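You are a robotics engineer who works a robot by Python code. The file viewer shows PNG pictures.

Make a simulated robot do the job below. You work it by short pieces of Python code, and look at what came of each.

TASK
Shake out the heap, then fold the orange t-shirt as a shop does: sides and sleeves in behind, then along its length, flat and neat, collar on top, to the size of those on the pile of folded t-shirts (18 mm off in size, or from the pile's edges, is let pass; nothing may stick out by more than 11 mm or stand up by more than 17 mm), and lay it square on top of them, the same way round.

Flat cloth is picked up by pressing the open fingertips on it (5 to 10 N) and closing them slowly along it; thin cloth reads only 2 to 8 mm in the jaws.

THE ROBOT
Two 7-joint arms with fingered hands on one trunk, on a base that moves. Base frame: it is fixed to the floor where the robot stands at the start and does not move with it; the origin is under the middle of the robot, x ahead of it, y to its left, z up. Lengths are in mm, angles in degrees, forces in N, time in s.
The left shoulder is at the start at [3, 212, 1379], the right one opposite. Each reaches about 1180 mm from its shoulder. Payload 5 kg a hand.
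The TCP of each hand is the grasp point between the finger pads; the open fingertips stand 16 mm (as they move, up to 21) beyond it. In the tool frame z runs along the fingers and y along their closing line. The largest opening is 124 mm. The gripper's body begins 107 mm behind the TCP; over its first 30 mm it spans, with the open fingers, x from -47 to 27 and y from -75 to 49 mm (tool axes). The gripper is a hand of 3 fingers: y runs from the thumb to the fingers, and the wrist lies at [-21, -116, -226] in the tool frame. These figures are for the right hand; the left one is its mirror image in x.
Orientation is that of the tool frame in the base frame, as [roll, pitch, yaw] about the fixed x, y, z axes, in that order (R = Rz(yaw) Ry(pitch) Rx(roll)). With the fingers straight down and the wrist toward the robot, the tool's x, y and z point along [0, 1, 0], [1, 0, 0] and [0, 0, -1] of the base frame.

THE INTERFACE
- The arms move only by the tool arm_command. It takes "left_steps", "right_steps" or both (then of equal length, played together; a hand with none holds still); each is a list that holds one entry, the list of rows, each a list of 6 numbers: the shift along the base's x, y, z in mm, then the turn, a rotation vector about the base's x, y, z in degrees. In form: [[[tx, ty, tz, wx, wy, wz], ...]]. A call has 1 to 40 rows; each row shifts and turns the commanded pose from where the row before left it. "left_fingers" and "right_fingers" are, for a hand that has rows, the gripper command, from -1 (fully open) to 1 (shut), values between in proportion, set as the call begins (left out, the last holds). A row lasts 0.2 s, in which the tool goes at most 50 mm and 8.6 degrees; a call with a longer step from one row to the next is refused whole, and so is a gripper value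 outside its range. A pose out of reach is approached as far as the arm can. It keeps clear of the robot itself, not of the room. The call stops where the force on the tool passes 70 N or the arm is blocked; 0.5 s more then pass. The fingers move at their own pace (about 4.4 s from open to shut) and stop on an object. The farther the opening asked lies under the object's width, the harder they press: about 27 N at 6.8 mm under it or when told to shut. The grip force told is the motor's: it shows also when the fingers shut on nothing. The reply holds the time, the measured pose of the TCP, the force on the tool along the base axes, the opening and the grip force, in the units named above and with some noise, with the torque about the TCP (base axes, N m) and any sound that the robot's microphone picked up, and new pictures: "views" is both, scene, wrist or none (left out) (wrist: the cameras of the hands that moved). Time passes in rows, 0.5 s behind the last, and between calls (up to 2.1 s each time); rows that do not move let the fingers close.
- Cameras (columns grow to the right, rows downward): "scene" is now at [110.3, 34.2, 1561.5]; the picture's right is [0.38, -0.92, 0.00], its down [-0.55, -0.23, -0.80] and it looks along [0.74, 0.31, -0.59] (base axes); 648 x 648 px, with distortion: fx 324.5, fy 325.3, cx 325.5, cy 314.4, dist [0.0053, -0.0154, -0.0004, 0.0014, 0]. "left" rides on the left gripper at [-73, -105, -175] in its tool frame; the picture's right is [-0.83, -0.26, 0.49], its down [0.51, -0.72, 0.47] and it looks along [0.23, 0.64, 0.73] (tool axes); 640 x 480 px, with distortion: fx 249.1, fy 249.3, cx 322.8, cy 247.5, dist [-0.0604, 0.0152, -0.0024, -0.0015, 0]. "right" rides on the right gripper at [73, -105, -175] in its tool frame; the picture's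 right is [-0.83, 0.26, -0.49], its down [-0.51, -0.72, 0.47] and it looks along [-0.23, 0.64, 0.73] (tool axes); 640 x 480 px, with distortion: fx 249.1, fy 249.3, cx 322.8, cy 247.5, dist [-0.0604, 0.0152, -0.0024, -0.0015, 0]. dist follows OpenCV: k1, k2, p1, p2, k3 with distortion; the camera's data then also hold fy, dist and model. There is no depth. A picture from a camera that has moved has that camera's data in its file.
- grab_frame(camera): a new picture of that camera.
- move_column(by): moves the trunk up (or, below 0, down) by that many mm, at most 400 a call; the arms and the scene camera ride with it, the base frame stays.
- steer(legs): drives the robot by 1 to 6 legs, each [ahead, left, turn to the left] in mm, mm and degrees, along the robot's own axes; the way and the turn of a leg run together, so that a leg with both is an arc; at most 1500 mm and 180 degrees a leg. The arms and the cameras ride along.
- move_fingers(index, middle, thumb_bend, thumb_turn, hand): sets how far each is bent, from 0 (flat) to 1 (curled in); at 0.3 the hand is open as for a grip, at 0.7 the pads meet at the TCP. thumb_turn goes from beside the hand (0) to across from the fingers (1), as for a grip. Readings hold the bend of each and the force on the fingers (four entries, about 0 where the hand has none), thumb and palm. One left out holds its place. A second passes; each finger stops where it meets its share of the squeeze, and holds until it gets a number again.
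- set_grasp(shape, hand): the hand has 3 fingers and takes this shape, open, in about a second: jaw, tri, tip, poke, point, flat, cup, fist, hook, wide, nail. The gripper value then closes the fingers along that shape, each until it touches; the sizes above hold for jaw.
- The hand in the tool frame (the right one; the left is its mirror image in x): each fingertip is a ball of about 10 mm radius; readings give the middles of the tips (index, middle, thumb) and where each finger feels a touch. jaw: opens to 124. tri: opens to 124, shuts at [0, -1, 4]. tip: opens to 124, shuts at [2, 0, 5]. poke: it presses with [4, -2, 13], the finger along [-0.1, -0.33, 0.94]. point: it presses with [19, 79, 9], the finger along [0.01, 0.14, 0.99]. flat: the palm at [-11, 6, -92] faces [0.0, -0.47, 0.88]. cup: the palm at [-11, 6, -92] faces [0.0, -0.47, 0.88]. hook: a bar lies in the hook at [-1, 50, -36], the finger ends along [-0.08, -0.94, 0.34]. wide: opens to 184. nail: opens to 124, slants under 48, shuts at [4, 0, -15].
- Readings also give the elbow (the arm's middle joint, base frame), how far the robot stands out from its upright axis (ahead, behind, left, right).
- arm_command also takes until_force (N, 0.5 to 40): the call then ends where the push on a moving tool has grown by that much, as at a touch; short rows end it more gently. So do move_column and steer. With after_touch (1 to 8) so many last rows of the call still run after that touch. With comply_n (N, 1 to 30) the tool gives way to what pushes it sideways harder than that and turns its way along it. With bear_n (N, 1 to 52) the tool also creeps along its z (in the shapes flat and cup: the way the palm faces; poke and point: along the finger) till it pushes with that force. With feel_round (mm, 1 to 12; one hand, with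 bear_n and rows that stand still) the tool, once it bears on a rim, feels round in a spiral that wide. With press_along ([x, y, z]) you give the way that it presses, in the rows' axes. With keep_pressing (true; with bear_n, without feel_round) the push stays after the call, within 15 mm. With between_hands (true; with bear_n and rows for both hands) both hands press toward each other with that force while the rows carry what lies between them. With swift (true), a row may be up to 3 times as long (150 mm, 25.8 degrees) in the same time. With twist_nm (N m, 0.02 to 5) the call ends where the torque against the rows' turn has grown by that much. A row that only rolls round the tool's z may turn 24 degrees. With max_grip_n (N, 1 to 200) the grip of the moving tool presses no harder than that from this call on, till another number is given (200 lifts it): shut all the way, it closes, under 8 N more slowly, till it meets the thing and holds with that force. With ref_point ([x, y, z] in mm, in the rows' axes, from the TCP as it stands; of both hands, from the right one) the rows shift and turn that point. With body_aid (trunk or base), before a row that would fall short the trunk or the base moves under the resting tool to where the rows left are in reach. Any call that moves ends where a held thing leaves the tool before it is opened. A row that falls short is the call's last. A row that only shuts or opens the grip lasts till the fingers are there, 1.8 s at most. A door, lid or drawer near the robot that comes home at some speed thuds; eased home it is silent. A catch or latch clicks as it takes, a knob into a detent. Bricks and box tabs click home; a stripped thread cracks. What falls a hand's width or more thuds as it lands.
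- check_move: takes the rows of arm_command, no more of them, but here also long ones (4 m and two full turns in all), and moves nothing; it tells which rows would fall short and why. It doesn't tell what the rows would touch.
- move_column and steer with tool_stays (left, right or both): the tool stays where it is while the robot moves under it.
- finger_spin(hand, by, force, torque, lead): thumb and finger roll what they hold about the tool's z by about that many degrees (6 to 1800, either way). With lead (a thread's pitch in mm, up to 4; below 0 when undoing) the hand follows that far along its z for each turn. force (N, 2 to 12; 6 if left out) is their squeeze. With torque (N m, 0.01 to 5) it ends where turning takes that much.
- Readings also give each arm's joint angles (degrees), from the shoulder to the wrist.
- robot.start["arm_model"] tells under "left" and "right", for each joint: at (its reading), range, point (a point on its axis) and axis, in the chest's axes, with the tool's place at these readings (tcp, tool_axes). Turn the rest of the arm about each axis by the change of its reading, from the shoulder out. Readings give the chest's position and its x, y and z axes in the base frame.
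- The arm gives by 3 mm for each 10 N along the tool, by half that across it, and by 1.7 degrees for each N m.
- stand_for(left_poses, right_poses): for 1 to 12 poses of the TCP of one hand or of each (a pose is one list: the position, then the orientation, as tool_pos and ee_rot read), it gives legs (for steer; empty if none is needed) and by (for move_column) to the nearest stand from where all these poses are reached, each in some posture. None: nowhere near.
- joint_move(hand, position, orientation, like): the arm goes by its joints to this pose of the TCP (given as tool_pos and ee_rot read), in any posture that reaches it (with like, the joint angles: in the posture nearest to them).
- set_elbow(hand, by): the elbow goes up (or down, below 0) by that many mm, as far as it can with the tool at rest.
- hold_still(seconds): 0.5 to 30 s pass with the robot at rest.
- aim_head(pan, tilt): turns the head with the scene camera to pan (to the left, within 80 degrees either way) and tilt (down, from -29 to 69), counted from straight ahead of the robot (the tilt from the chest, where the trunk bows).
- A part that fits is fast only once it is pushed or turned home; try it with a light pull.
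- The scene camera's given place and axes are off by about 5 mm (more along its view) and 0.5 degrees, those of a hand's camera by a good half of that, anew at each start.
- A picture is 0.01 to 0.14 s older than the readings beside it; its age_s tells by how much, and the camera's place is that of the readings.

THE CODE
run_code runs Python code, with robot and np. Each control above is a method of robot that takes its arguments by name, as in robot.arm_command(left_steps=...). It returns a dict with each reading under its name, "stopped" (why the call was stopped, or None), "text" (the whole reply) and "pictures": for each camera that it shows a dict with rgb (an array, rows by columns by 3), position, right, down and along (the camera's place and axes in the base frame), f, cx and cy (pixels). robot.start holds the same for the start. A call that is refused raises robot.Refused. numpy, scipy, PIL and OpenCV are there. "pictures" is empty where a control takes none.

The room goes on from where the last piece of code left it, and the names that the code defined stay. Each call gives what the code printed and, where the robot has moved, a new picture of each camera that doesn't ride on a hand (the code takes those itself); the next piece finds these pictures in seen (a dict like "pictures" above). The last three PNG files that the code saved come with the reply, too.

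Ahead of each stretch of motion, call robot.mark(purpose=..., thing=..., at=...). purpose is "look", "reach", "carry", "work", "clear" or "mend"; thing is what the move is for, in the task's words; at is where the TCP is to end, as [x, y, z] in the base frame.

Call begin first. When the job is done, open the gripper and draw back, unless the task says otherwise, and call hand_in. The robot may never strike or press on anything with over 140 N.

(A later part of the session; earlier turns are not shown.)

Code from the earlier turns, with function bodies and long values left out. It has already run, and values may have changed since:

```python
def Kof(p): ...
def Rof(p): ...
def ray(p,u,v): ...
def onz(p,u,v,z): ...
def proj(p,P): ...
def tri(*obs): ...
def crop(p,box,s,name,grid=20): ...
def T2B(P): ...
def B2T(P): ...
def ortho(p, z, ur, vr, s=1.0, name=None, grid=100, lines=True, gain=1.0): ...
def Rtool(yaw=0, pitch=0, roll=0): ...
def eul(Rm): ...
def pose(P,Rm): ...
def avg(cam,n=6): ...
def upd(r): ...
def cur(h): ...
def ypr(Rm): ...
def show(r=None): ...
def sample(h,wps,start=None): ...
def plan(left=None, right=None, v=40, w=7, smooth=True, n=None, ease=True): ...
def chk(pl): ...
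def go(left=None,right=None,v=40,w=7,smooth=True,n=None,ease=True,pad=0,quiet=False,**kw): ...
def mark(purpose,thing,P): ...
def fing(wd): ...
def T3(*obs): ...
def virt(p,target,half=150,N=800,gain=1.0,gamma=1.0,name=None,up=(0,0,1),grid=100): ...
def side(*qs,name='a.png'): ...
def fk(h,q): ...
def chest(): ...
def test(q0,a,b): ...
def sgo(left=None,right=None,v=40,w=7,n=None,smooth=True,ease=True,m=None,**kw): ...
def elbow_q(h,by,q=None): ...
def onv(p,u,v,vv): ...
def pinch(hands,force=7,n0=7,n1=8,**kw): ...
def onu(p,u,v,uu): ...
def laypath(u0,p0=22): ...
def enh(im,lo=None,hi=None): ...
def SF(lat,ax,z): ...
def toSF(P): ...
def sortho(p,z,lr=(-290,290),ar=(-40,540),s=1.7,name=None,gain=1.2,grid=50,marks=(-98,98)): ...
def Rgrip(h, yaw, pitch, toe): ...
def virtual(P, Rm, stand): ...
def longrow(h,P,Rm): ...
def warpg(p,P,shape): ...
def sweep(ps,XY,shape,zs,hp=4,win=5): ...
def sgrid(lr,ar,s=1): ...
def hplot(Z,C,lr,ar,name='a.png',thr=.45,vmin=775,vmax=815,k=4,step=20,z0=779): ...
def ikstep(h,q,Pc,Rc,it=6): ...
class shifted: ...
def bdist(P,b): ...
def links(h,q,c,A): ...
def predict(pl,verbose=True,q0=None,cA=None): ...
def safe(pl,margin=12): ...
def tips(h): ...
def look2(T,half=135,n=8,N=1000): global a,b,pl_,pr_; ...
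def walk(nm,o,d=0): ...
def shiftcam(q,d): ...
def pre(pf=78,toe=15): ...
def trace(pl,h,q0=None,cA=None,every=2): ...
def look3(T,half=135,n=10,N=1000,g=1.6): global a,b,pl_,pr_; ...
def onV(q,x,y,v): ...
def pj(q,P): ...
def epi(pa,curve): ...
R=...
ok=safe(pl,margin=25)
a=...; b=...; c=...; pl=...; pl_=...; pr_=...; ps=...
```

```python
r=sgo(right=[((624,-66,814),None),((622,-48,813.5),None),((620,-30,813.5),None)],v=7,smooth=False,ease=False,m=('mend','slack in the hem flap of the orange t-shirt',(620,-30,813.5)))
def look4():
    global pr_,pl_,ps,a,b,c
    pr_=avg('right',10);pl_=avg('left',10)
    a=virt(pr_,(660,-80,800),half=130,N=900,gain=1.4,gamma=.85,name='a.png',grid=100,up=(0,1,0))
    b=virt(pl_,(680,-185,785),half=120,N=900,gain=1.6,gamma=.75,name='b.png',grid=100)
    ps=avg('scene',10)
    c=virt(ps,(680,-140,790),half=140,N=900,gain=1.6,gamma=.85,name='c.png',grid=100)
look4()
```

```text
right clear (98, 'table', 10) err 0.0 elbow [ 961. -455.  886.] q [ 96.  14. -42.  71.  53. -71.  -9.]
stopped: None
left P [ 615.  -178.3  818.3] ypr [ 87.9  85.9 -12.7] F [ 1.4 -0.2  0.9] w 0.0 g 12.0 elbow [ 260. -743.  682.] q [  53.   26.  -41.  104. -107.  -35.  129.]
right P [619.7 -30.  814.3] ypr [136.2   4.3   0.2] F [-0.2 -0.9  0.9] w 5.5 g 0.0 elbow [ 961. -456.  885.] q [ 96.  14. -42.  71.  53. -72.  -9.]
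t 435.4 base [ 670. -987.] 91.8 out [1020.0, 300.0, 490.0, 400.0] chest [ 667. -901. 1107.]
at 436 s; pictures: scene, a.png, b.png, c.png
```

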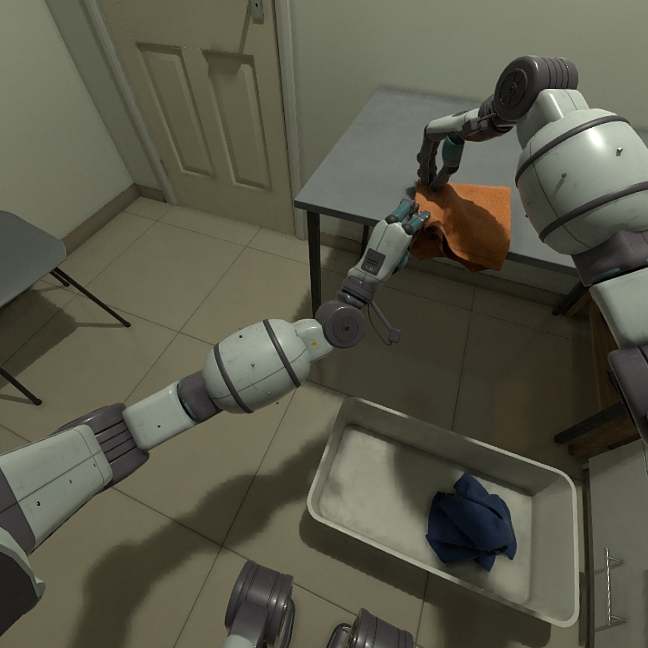

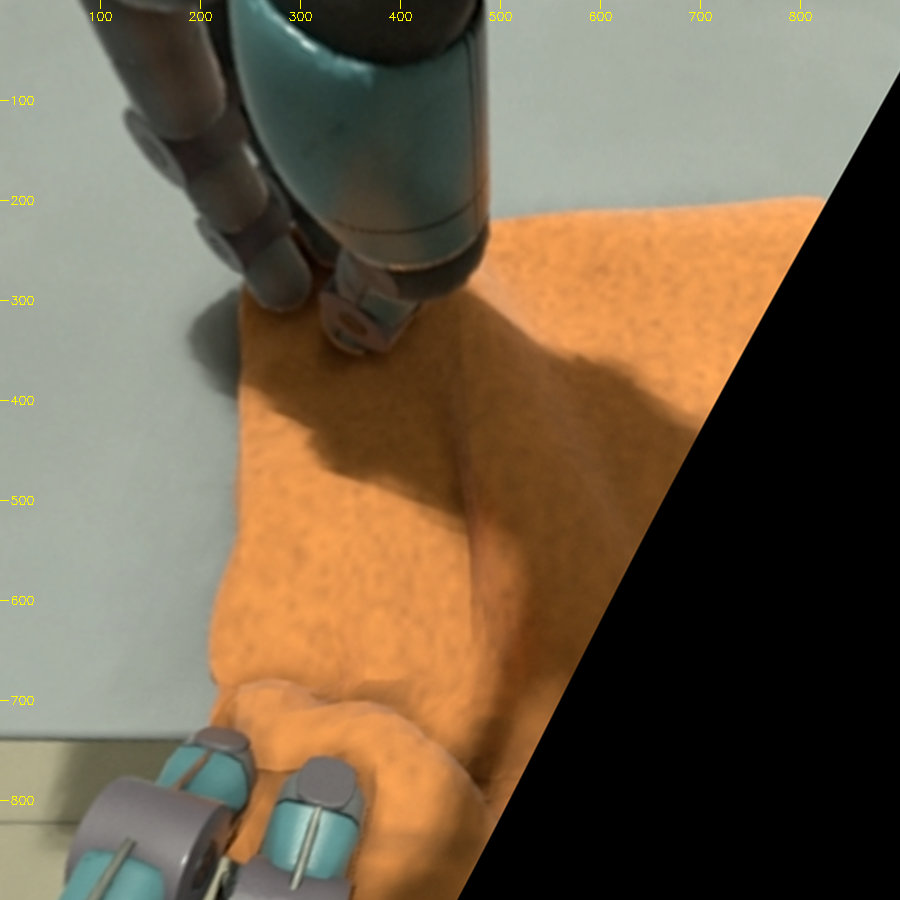

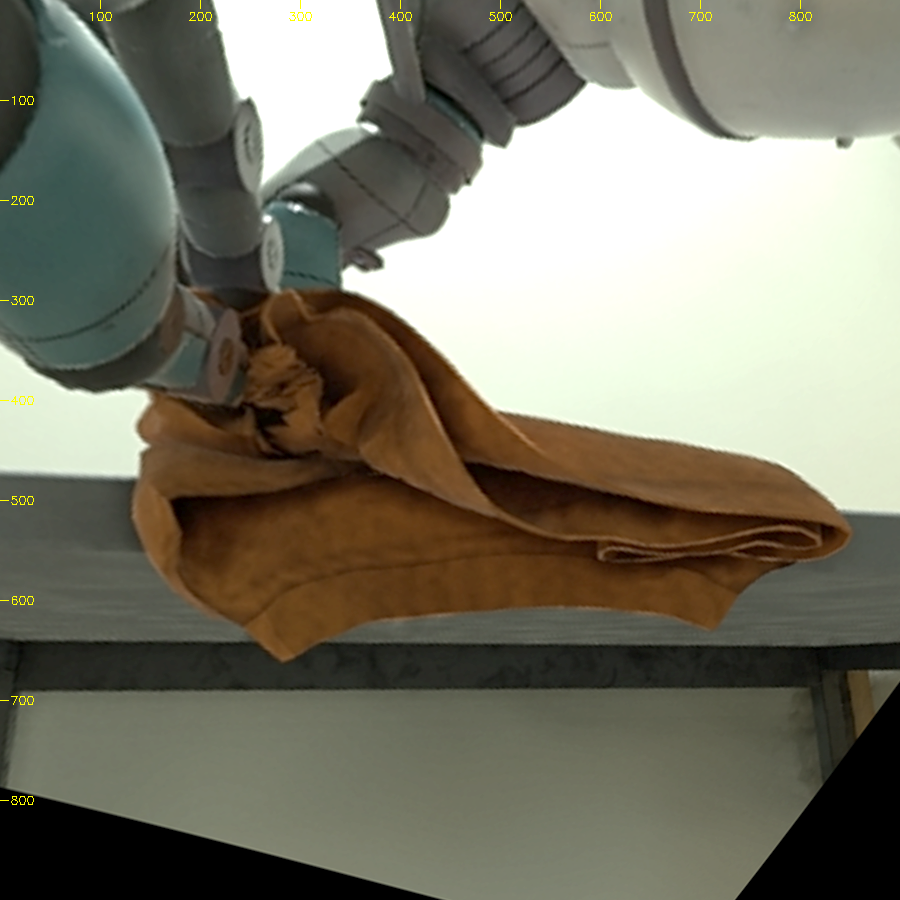

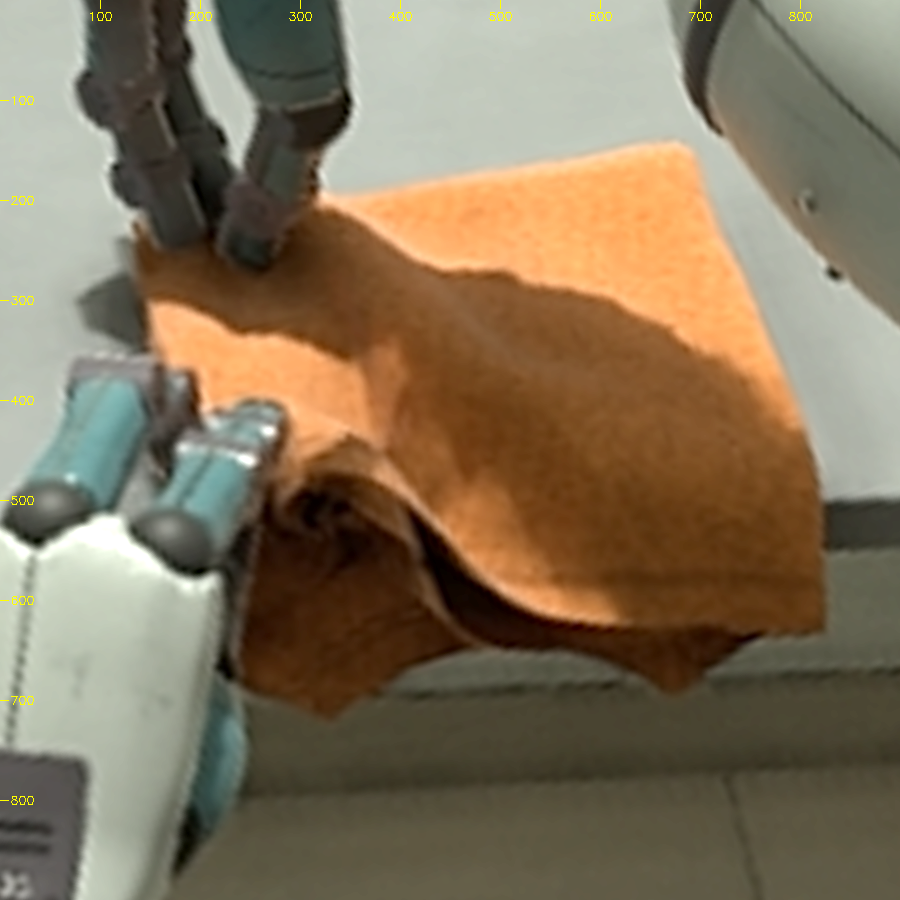

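```python
r=sgo(right=[((620,-31,834),None),((622,-62,836),None),((623,-72,826),None)],v=16,quiet=True)
r=sgo(right=[((623,-70,814),None),((621,-50,813.5),None),((619,-30,813.5),None)],v=8,smooth=False,ease=False)
look4()
```

```text
right clear (106, 'table', 10) err 0.0 elbow [ 985. -469.  870.] q [ 93.  17. -42.  81.  52. -75.  -4.]
right clear (98, 'table', 10) err 0.0 elbow [ 962. -455.  886.] q [ 96.  14. -42.  71.  53. -71.  -9.]
stopped: None
left P [ 615.1 -178.2  818.3] ypr [ 87.9  85.9 -12.7] F [1.4 0.  0.5] w 0.0 g 11.8 elbow [ 260. -743.  683.] q [  53.   26.  -41.  104. -107.  -35.  129.]
right P [618.5 -30.2 813.9] ypr [136.2   4.3   0.2] F [ 0.  -0.9  0.6] w 7.2 g 0.0 elbow [ 960. -455.  886.] q [ 96.  14. -42.  71.  53. -71.  -9.]
t 439.7 base [ 670. -987.] 91.8 out [1020.0, 300.0, 490.0, 400.0] chest [ 667. -901. 1107.]
at 445 s; pictures: scene, a.png, b.png, c.png
```

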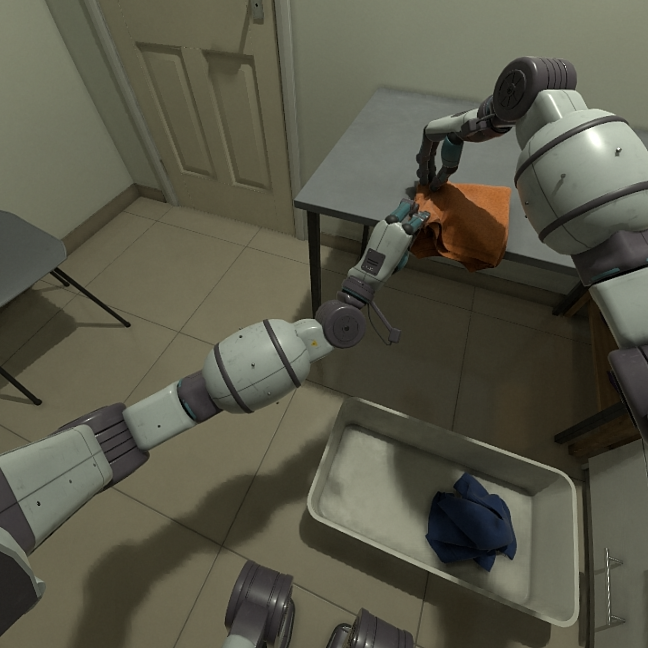

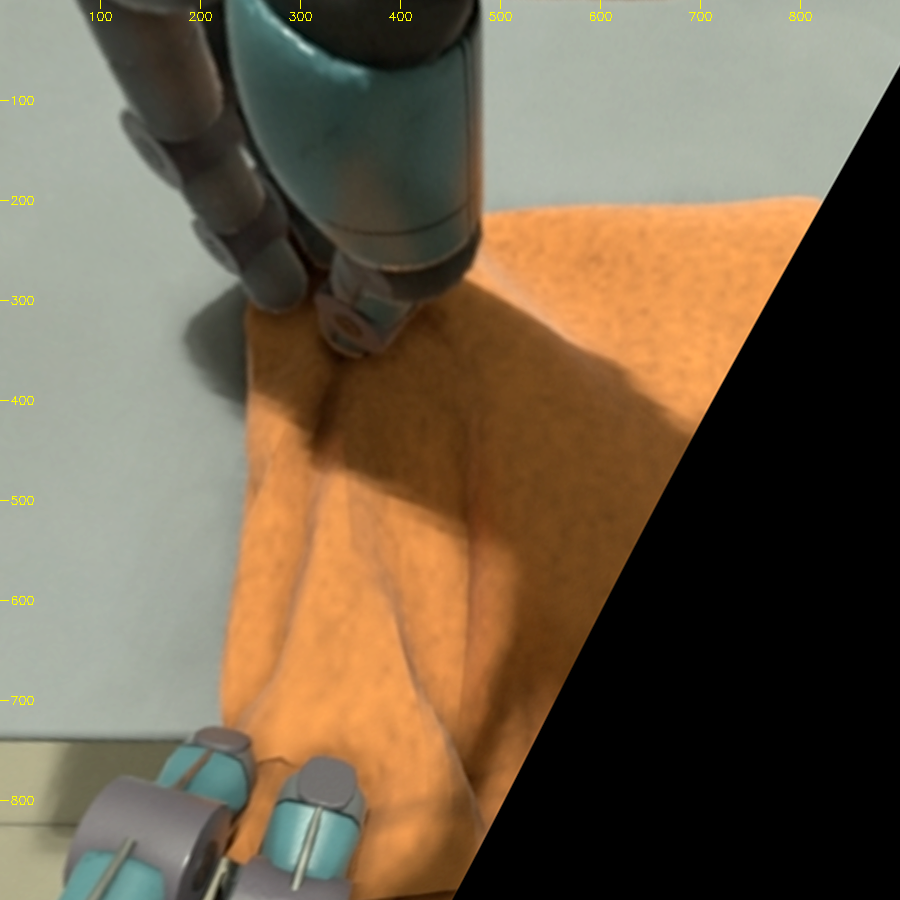

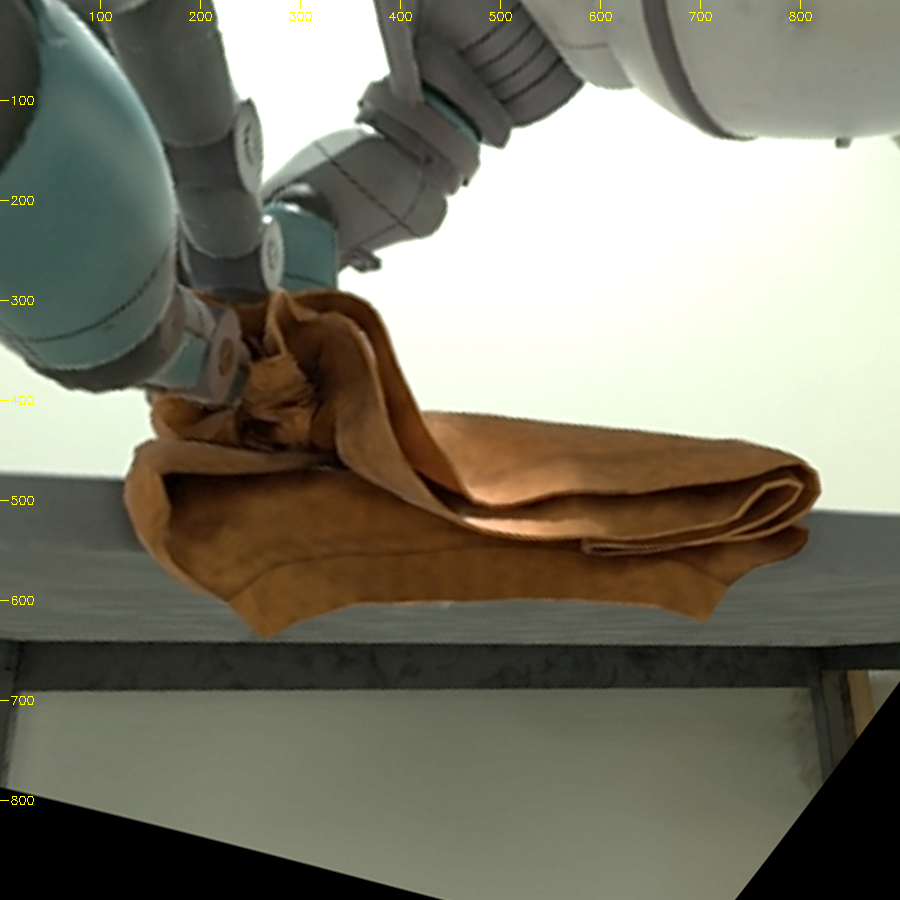

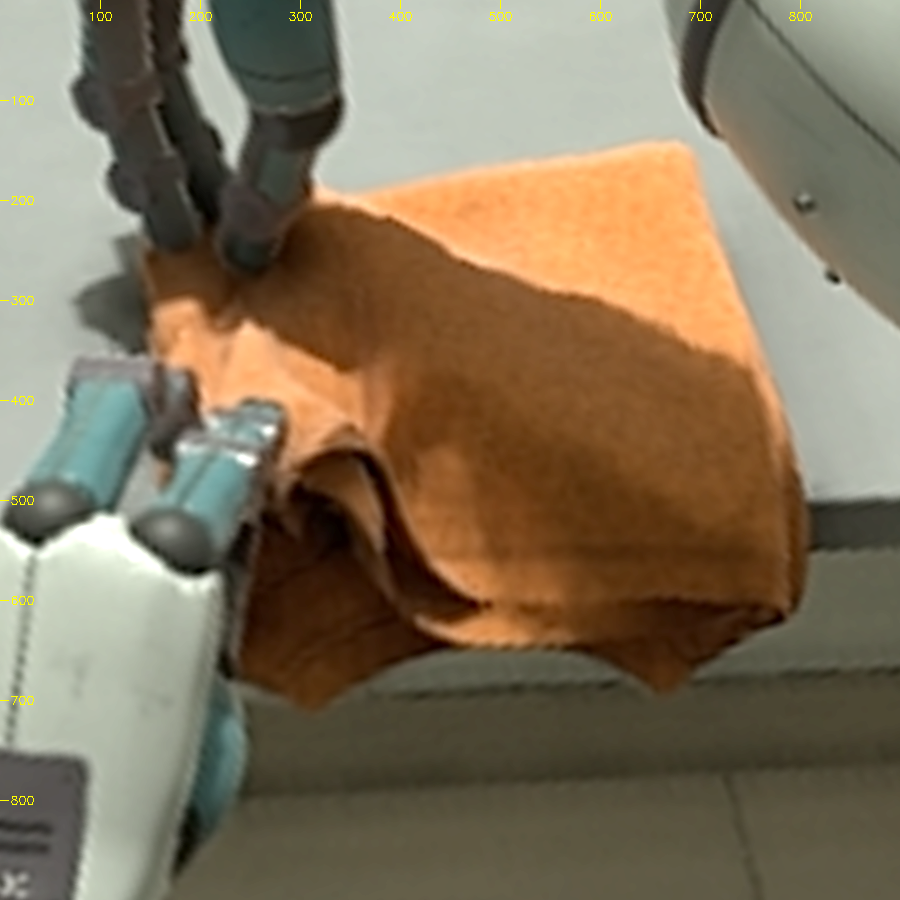

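```python
Pl,_=cur('left');Pr,_=cur('right')
r=sgo(left=[((Pl[0]-2,Pl[1]+12,Pl[2]-2),None)],right=[((Pr[0]+1,Pr[1]+18,814),None)],v=5,smooth=False,ease=False,m=('mend','hem flap of the orange t-shirt',(613,-166,816)))
look4()
```

```text
left clear (69, 'table', 10) err 0.0 elbow [ 261. -734.  686.] q [  54.   26.  -41.  102. -108.  -35.  131.]
right clear (97, 'table', 10) err 0.0 elbow [ 950. -448.  896.] q [ 98.  13. -42.  67.  54. -70. -11.]
stopped: None
left P [ 612.4 -165.8  816. ] ypr [ 87.9  85.9 -12.7] F [0.9 0.6 0.7] w 0.0 g 11.5 elbow [ 261. -733.  686.] q [  54.   26.  -41.  102. -108.  -35.  131.]
right P [620.  -12.  813.4] ypr [136.2   4.2   0.2] F [-0.3 -1.6  0.6] w 5.3 g 0.1 elbow [ 950. -448.  895.] q [ 98.  13. -42.  67.  54. -70. -11.]
t 448.4 base [ 670. -987.] 91.8 out [1030.0, 300.0, 500.0, 390.0] chest [ 667. -901. 1107.]
at 452 s; pictures: scene, a.png, b.png, c.png
```

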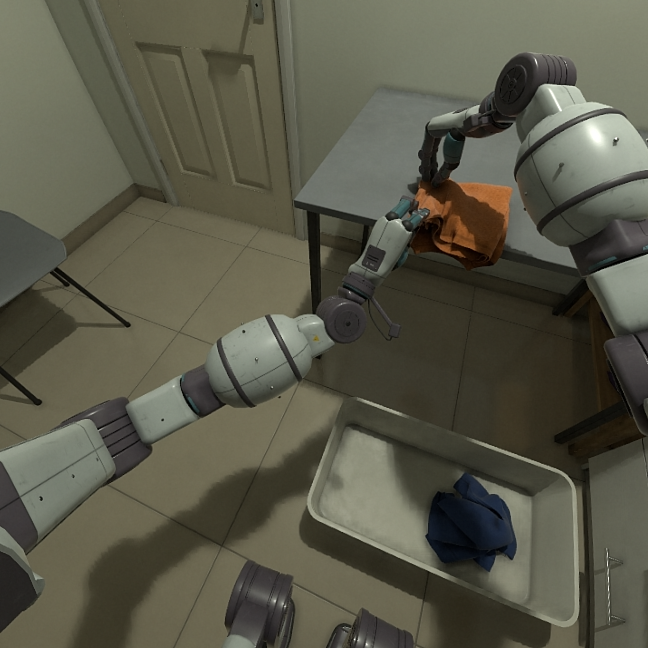

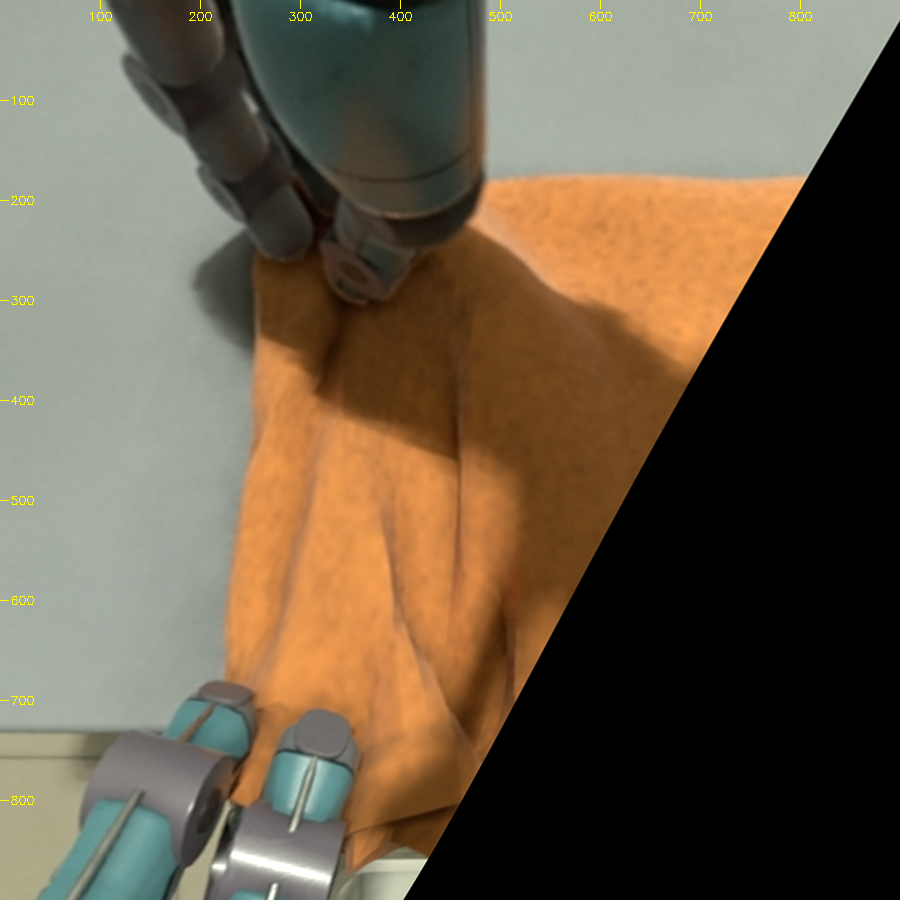

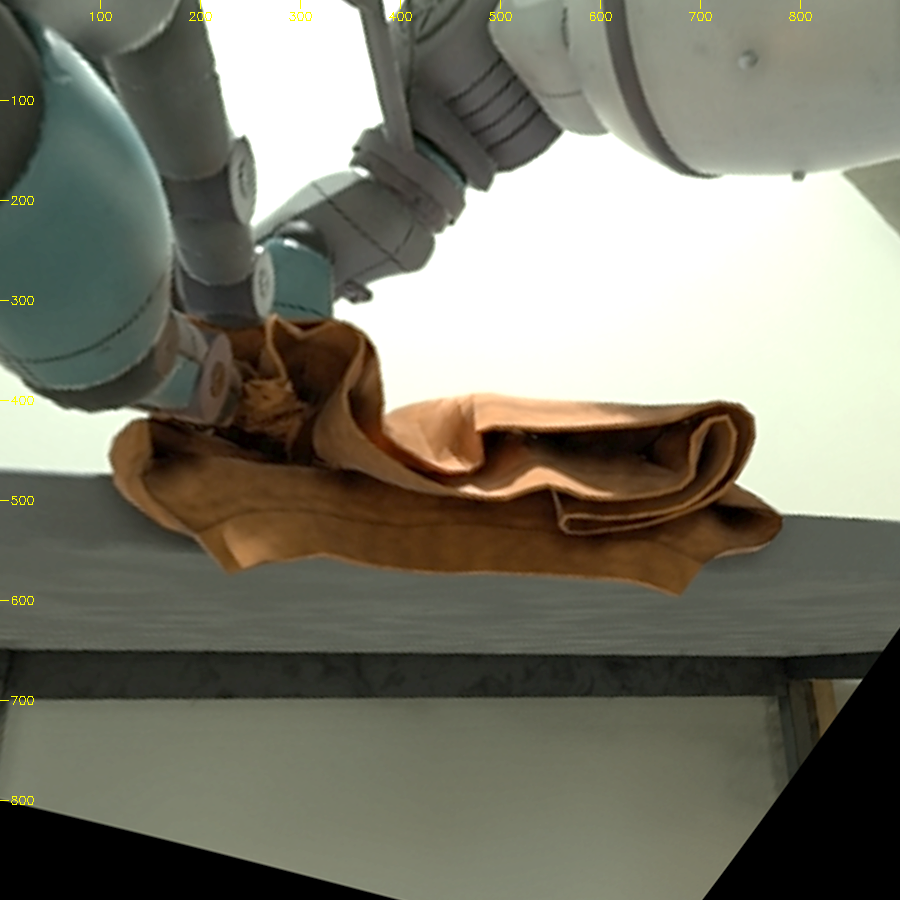

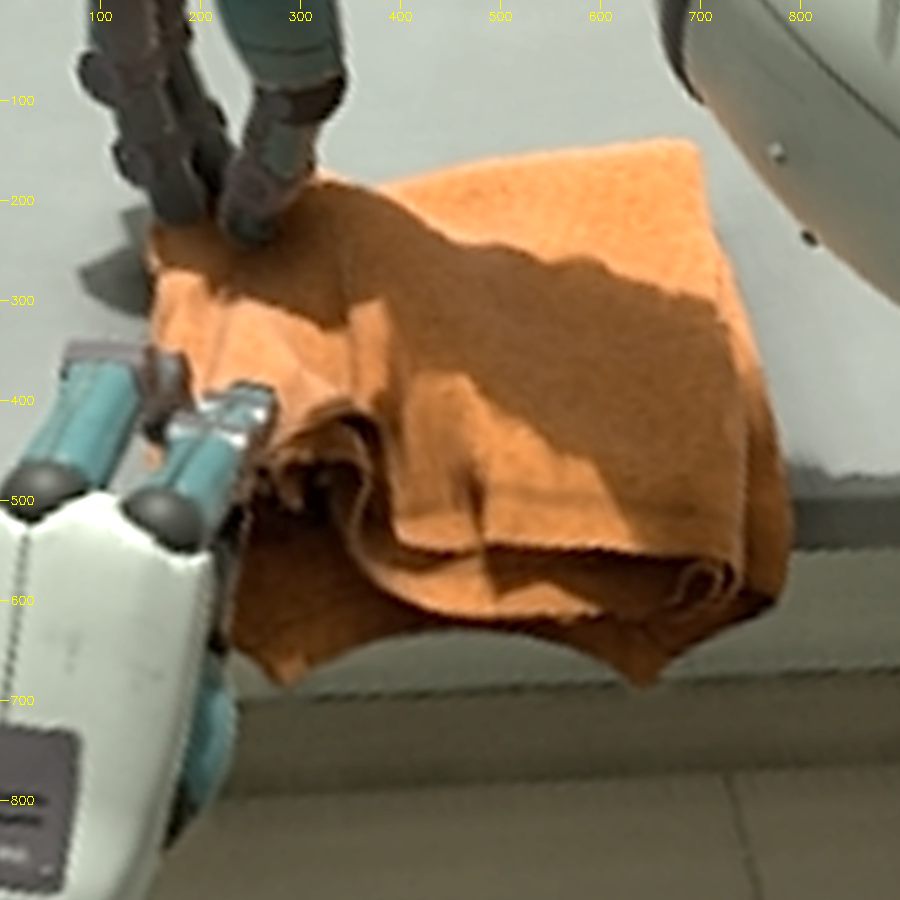

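```python
Pr,_=cur('right')
r=sgo(right=[((Pr[0]+2,Pr[1]-2,842),None),((690,-80,868),Rtool(128,4)),((735,-128,868),Rtool(122,4))],v=24,w=5,m=('mend','right hem corner of the orange t-shirt',(735,-128,868)))
pr_=avg('right',12);pl_=avg('left',12)
a=virt(pr_,(690,-110,800),half=140,N=1000,gain=1.4,gamma=.85,name='a.png',grid=100,up=(0,1,0))
b=virt(pl_,(680,-185,785),half=120,N=900,gain=1.6,gamma=.75,name='b.png',grid=100)
ps=avg('scene',10)
c=virt(ps,(680,-140,790),half=140,N=900,gain=1.6,gamma=.85,name='c.png',grid=100)
```

```text
right clear (108, 'table', 10) err 0.0 elbow [1080. -511.  862.] q [ 89.  29. -37.  99.  48. -83.  13.]
stopped: None
left P [ 612.7 -166.3  816.3] ypr [ 87.9  85.9 -12.7] F [ 1.2 -0.1  0.6] w 0.0 g 12.0 elbow [ 261. -733.  685.] q [  54.   26.  -41.  102. -108.  -35.  131.]
right P [ 735.3 -128.   867.6] ypr [ 1.22e+02  4.00e+00 -1.00e-01] F [-0.2 -0.4  0.1] w 6.5 g 0.1 elbow [1081. -511.  862.] q [ 89.  29. -37.  99.  48. -83.  13.]
t 454.8 base [ 670. -987.] 91.8 out [920.0, 300.0, 490.0, 520.0] chest [ 667. -901. 1106.]
at 455 s; pictures: scene, a.png, b.png, c.png
```

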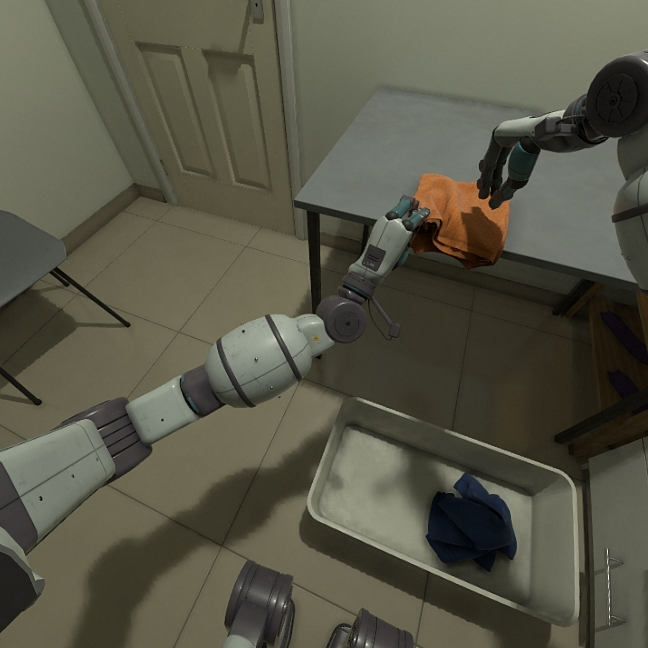

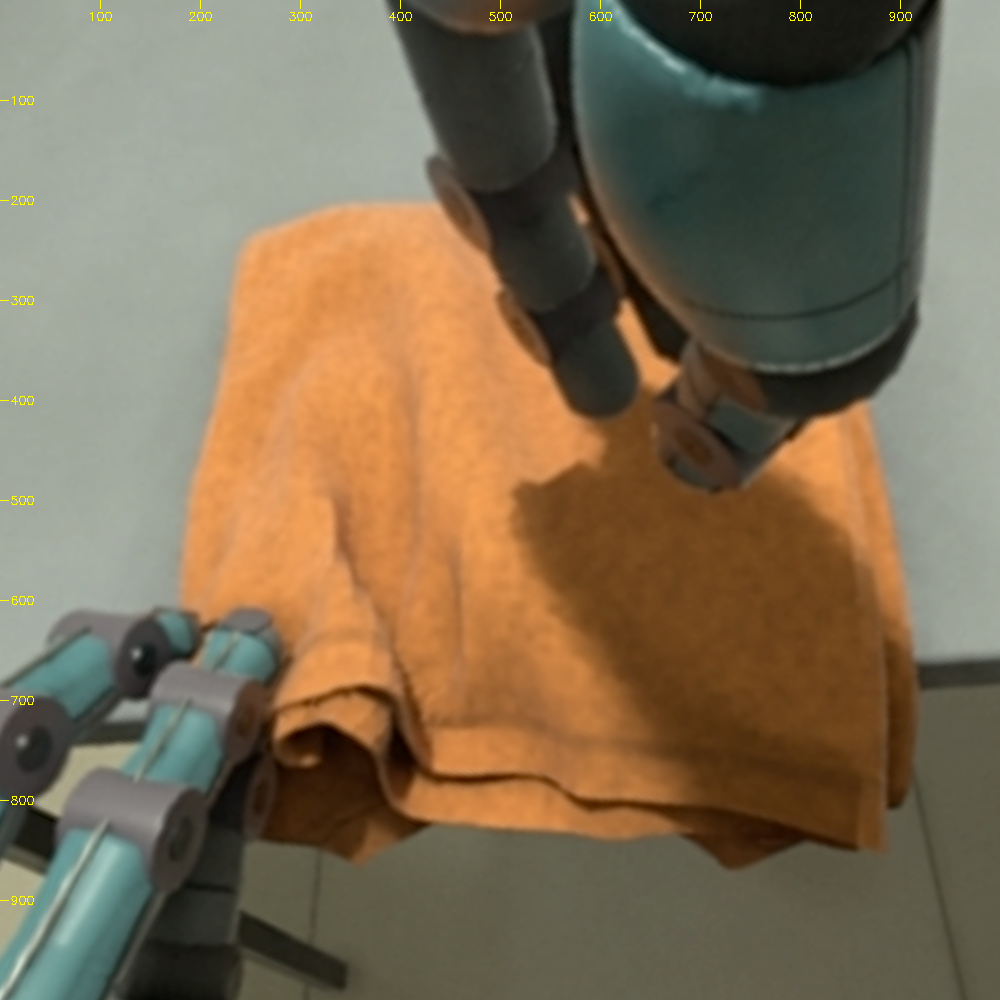

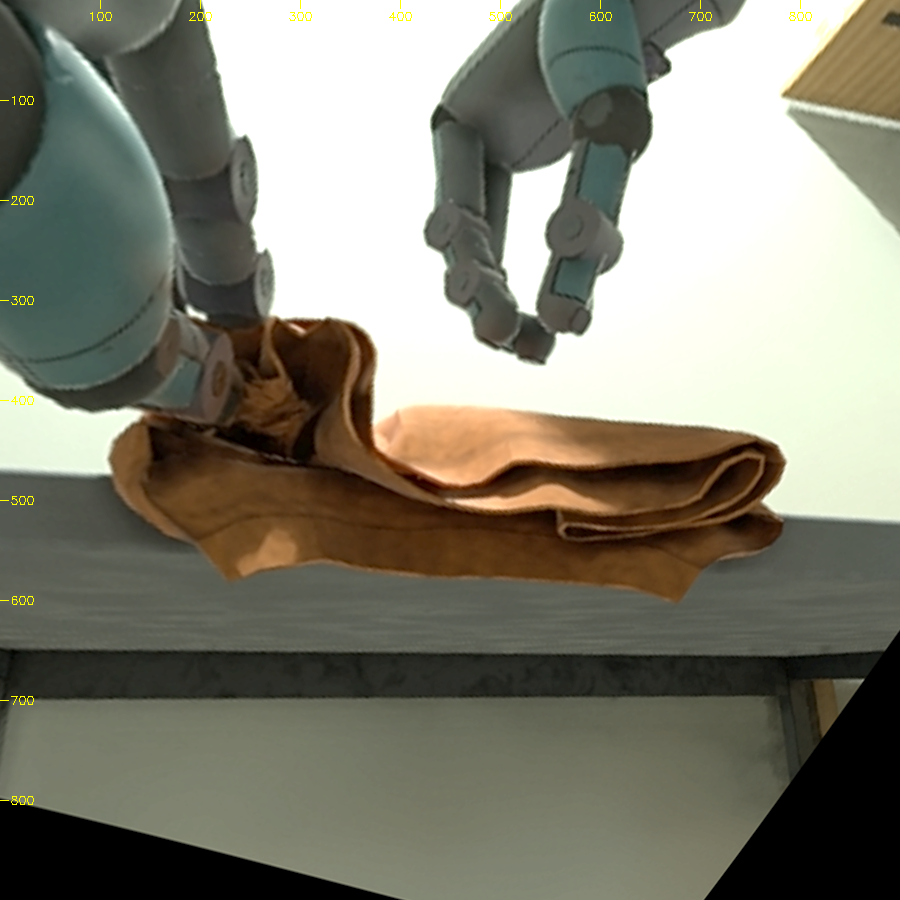

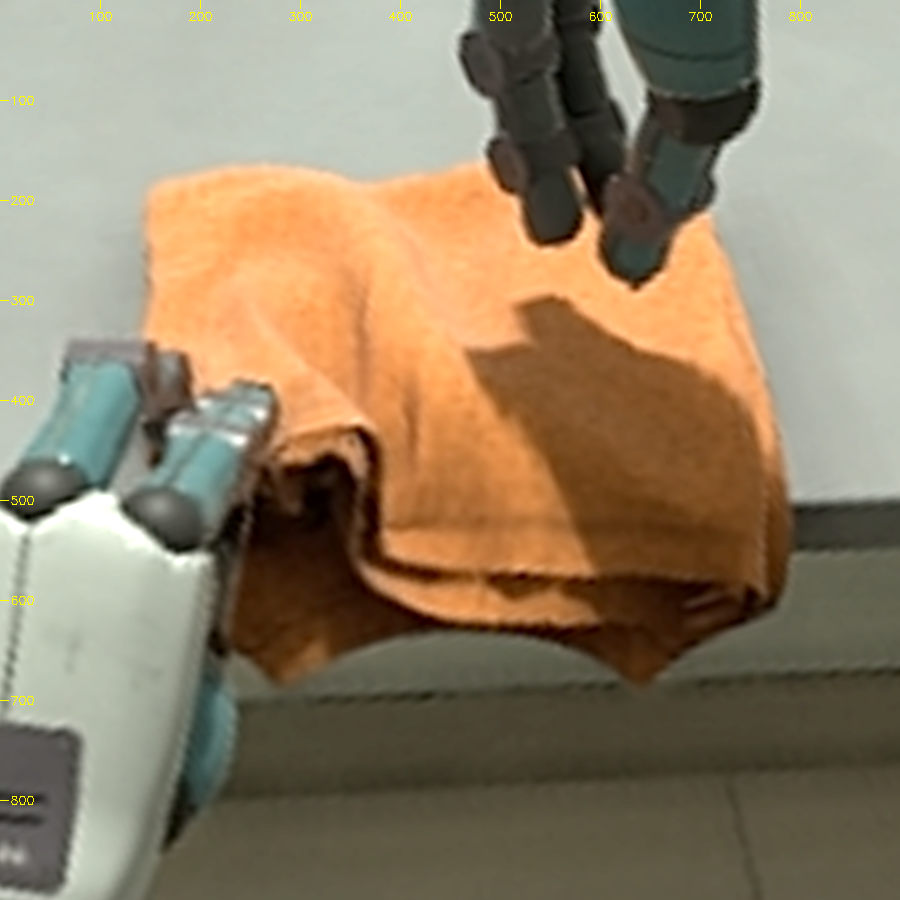

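```python
print(cur('left')[0], cur('right')[0])
from PIL import Image
for c in ['scene','left','right']:
    p=avg(c,4)
    Image.fromarray(np.clip(p['rgb'],0,255).astype(np.uint8)).resize((p['rgb'].shape[1]*3//2,p['rgb'].shape[0]*3//2),Image.LANCZOS).save(f'/tmp/c_{c}.png')
```

```text
[ 612.7476694  -166.31735822  816.3       ] [ 735.31292212 -127.97666412  867.6       ]
at 455 s; pictures: c_scene.png, c_left.png, c_right.png
```

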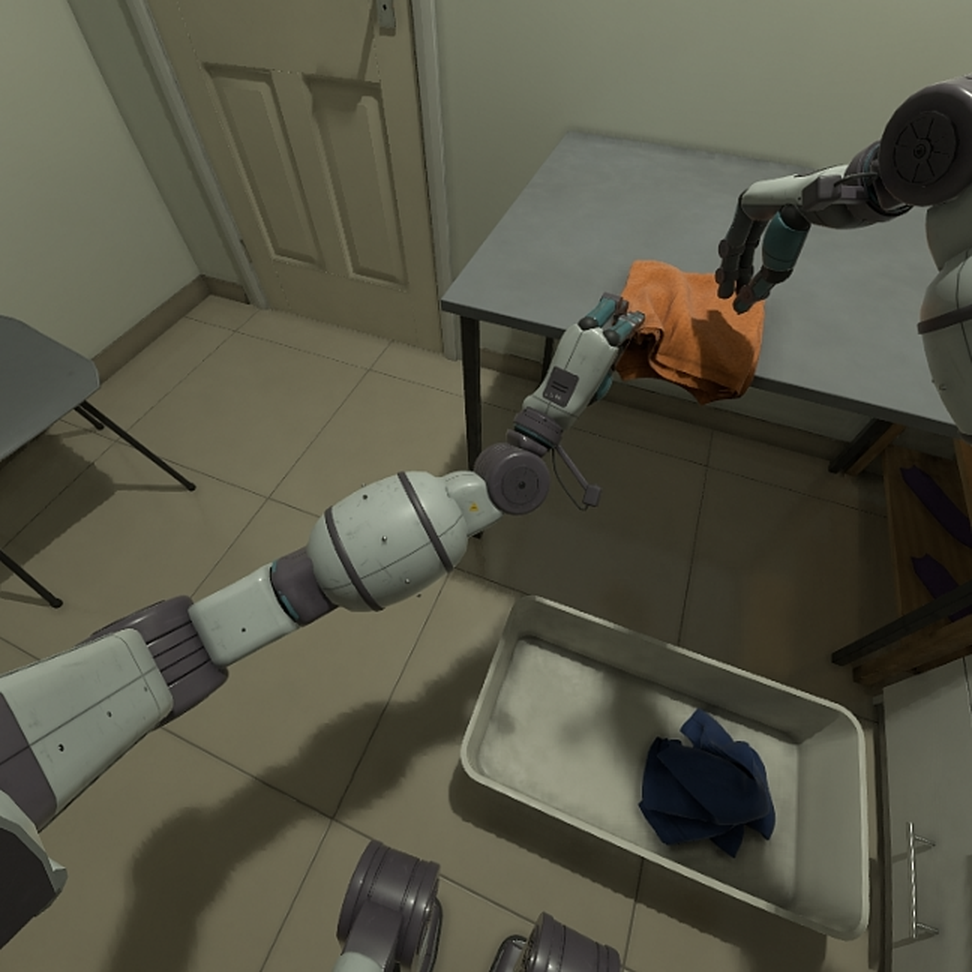

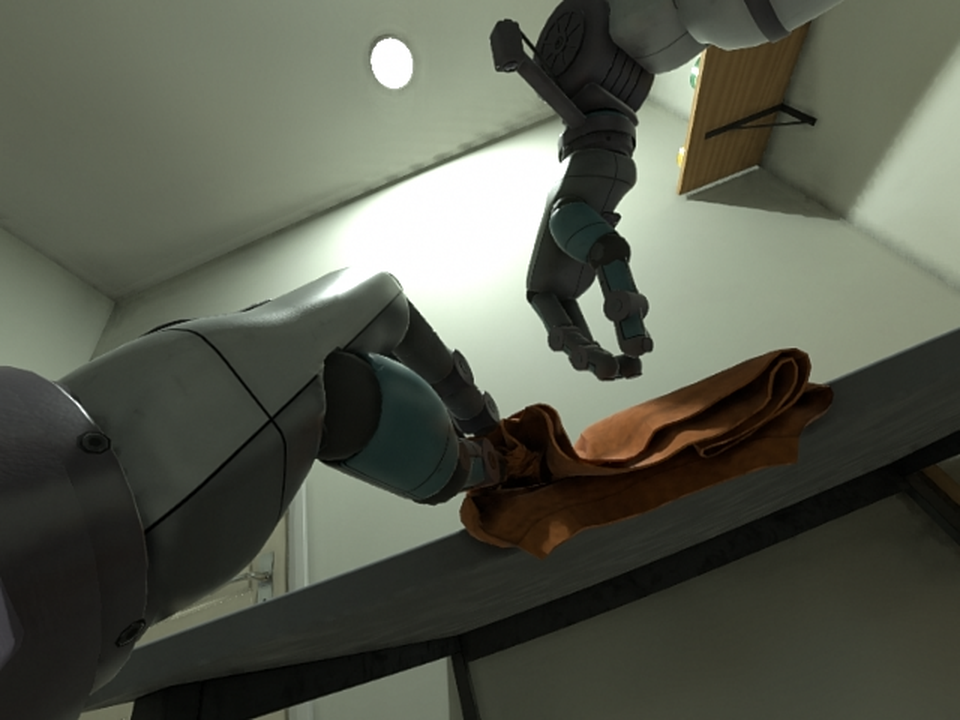

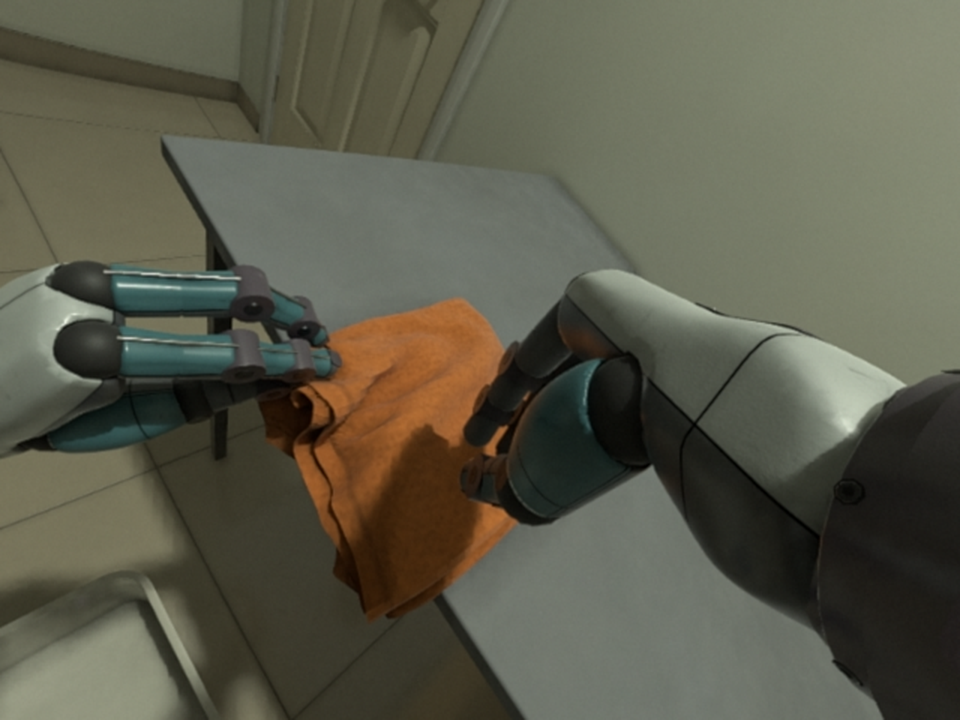

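```python
look4()
show()
print(tips('left'),tips('right'))
```

```text
left P [ 612.7 -166.3  816.3] ypr [ 87.9  85.9 -12.7] F [ 1.2 -0.1  0.6] w 0.0 g 12.0 elbow [ 261. -733.  685.] q [  54.   26.  -41.  102. -108.  -35.  131.]
right P [ 735.3 -128.   867.6] ypr [ 1.22e+02  4.00e+00 -1.00e-01] F [-0.2 -0.4  0.1] w 6.5 g 0.1 elbow [1081. -511.  862.] q [ 89.  29. -37.  99.  48. -83.  13.]
t 454.8 base [ 670. -987.] 91.8 out [920.0, 300.0, 490.0, 520.0] chest [ 667. -901. 1106.]
[[ 623.2 -162.2  823.5]
 [ 599.4 -156.9  820.6]
 [ 613.9 -162.4  806. ]] [[ 722.2 -122.5  863.9]
 [ 742.2 -107.4  862.9]
 [ 742.4 -139.7  863.2]]
at 455 s; pictures: a.png, b.png, c.png
```

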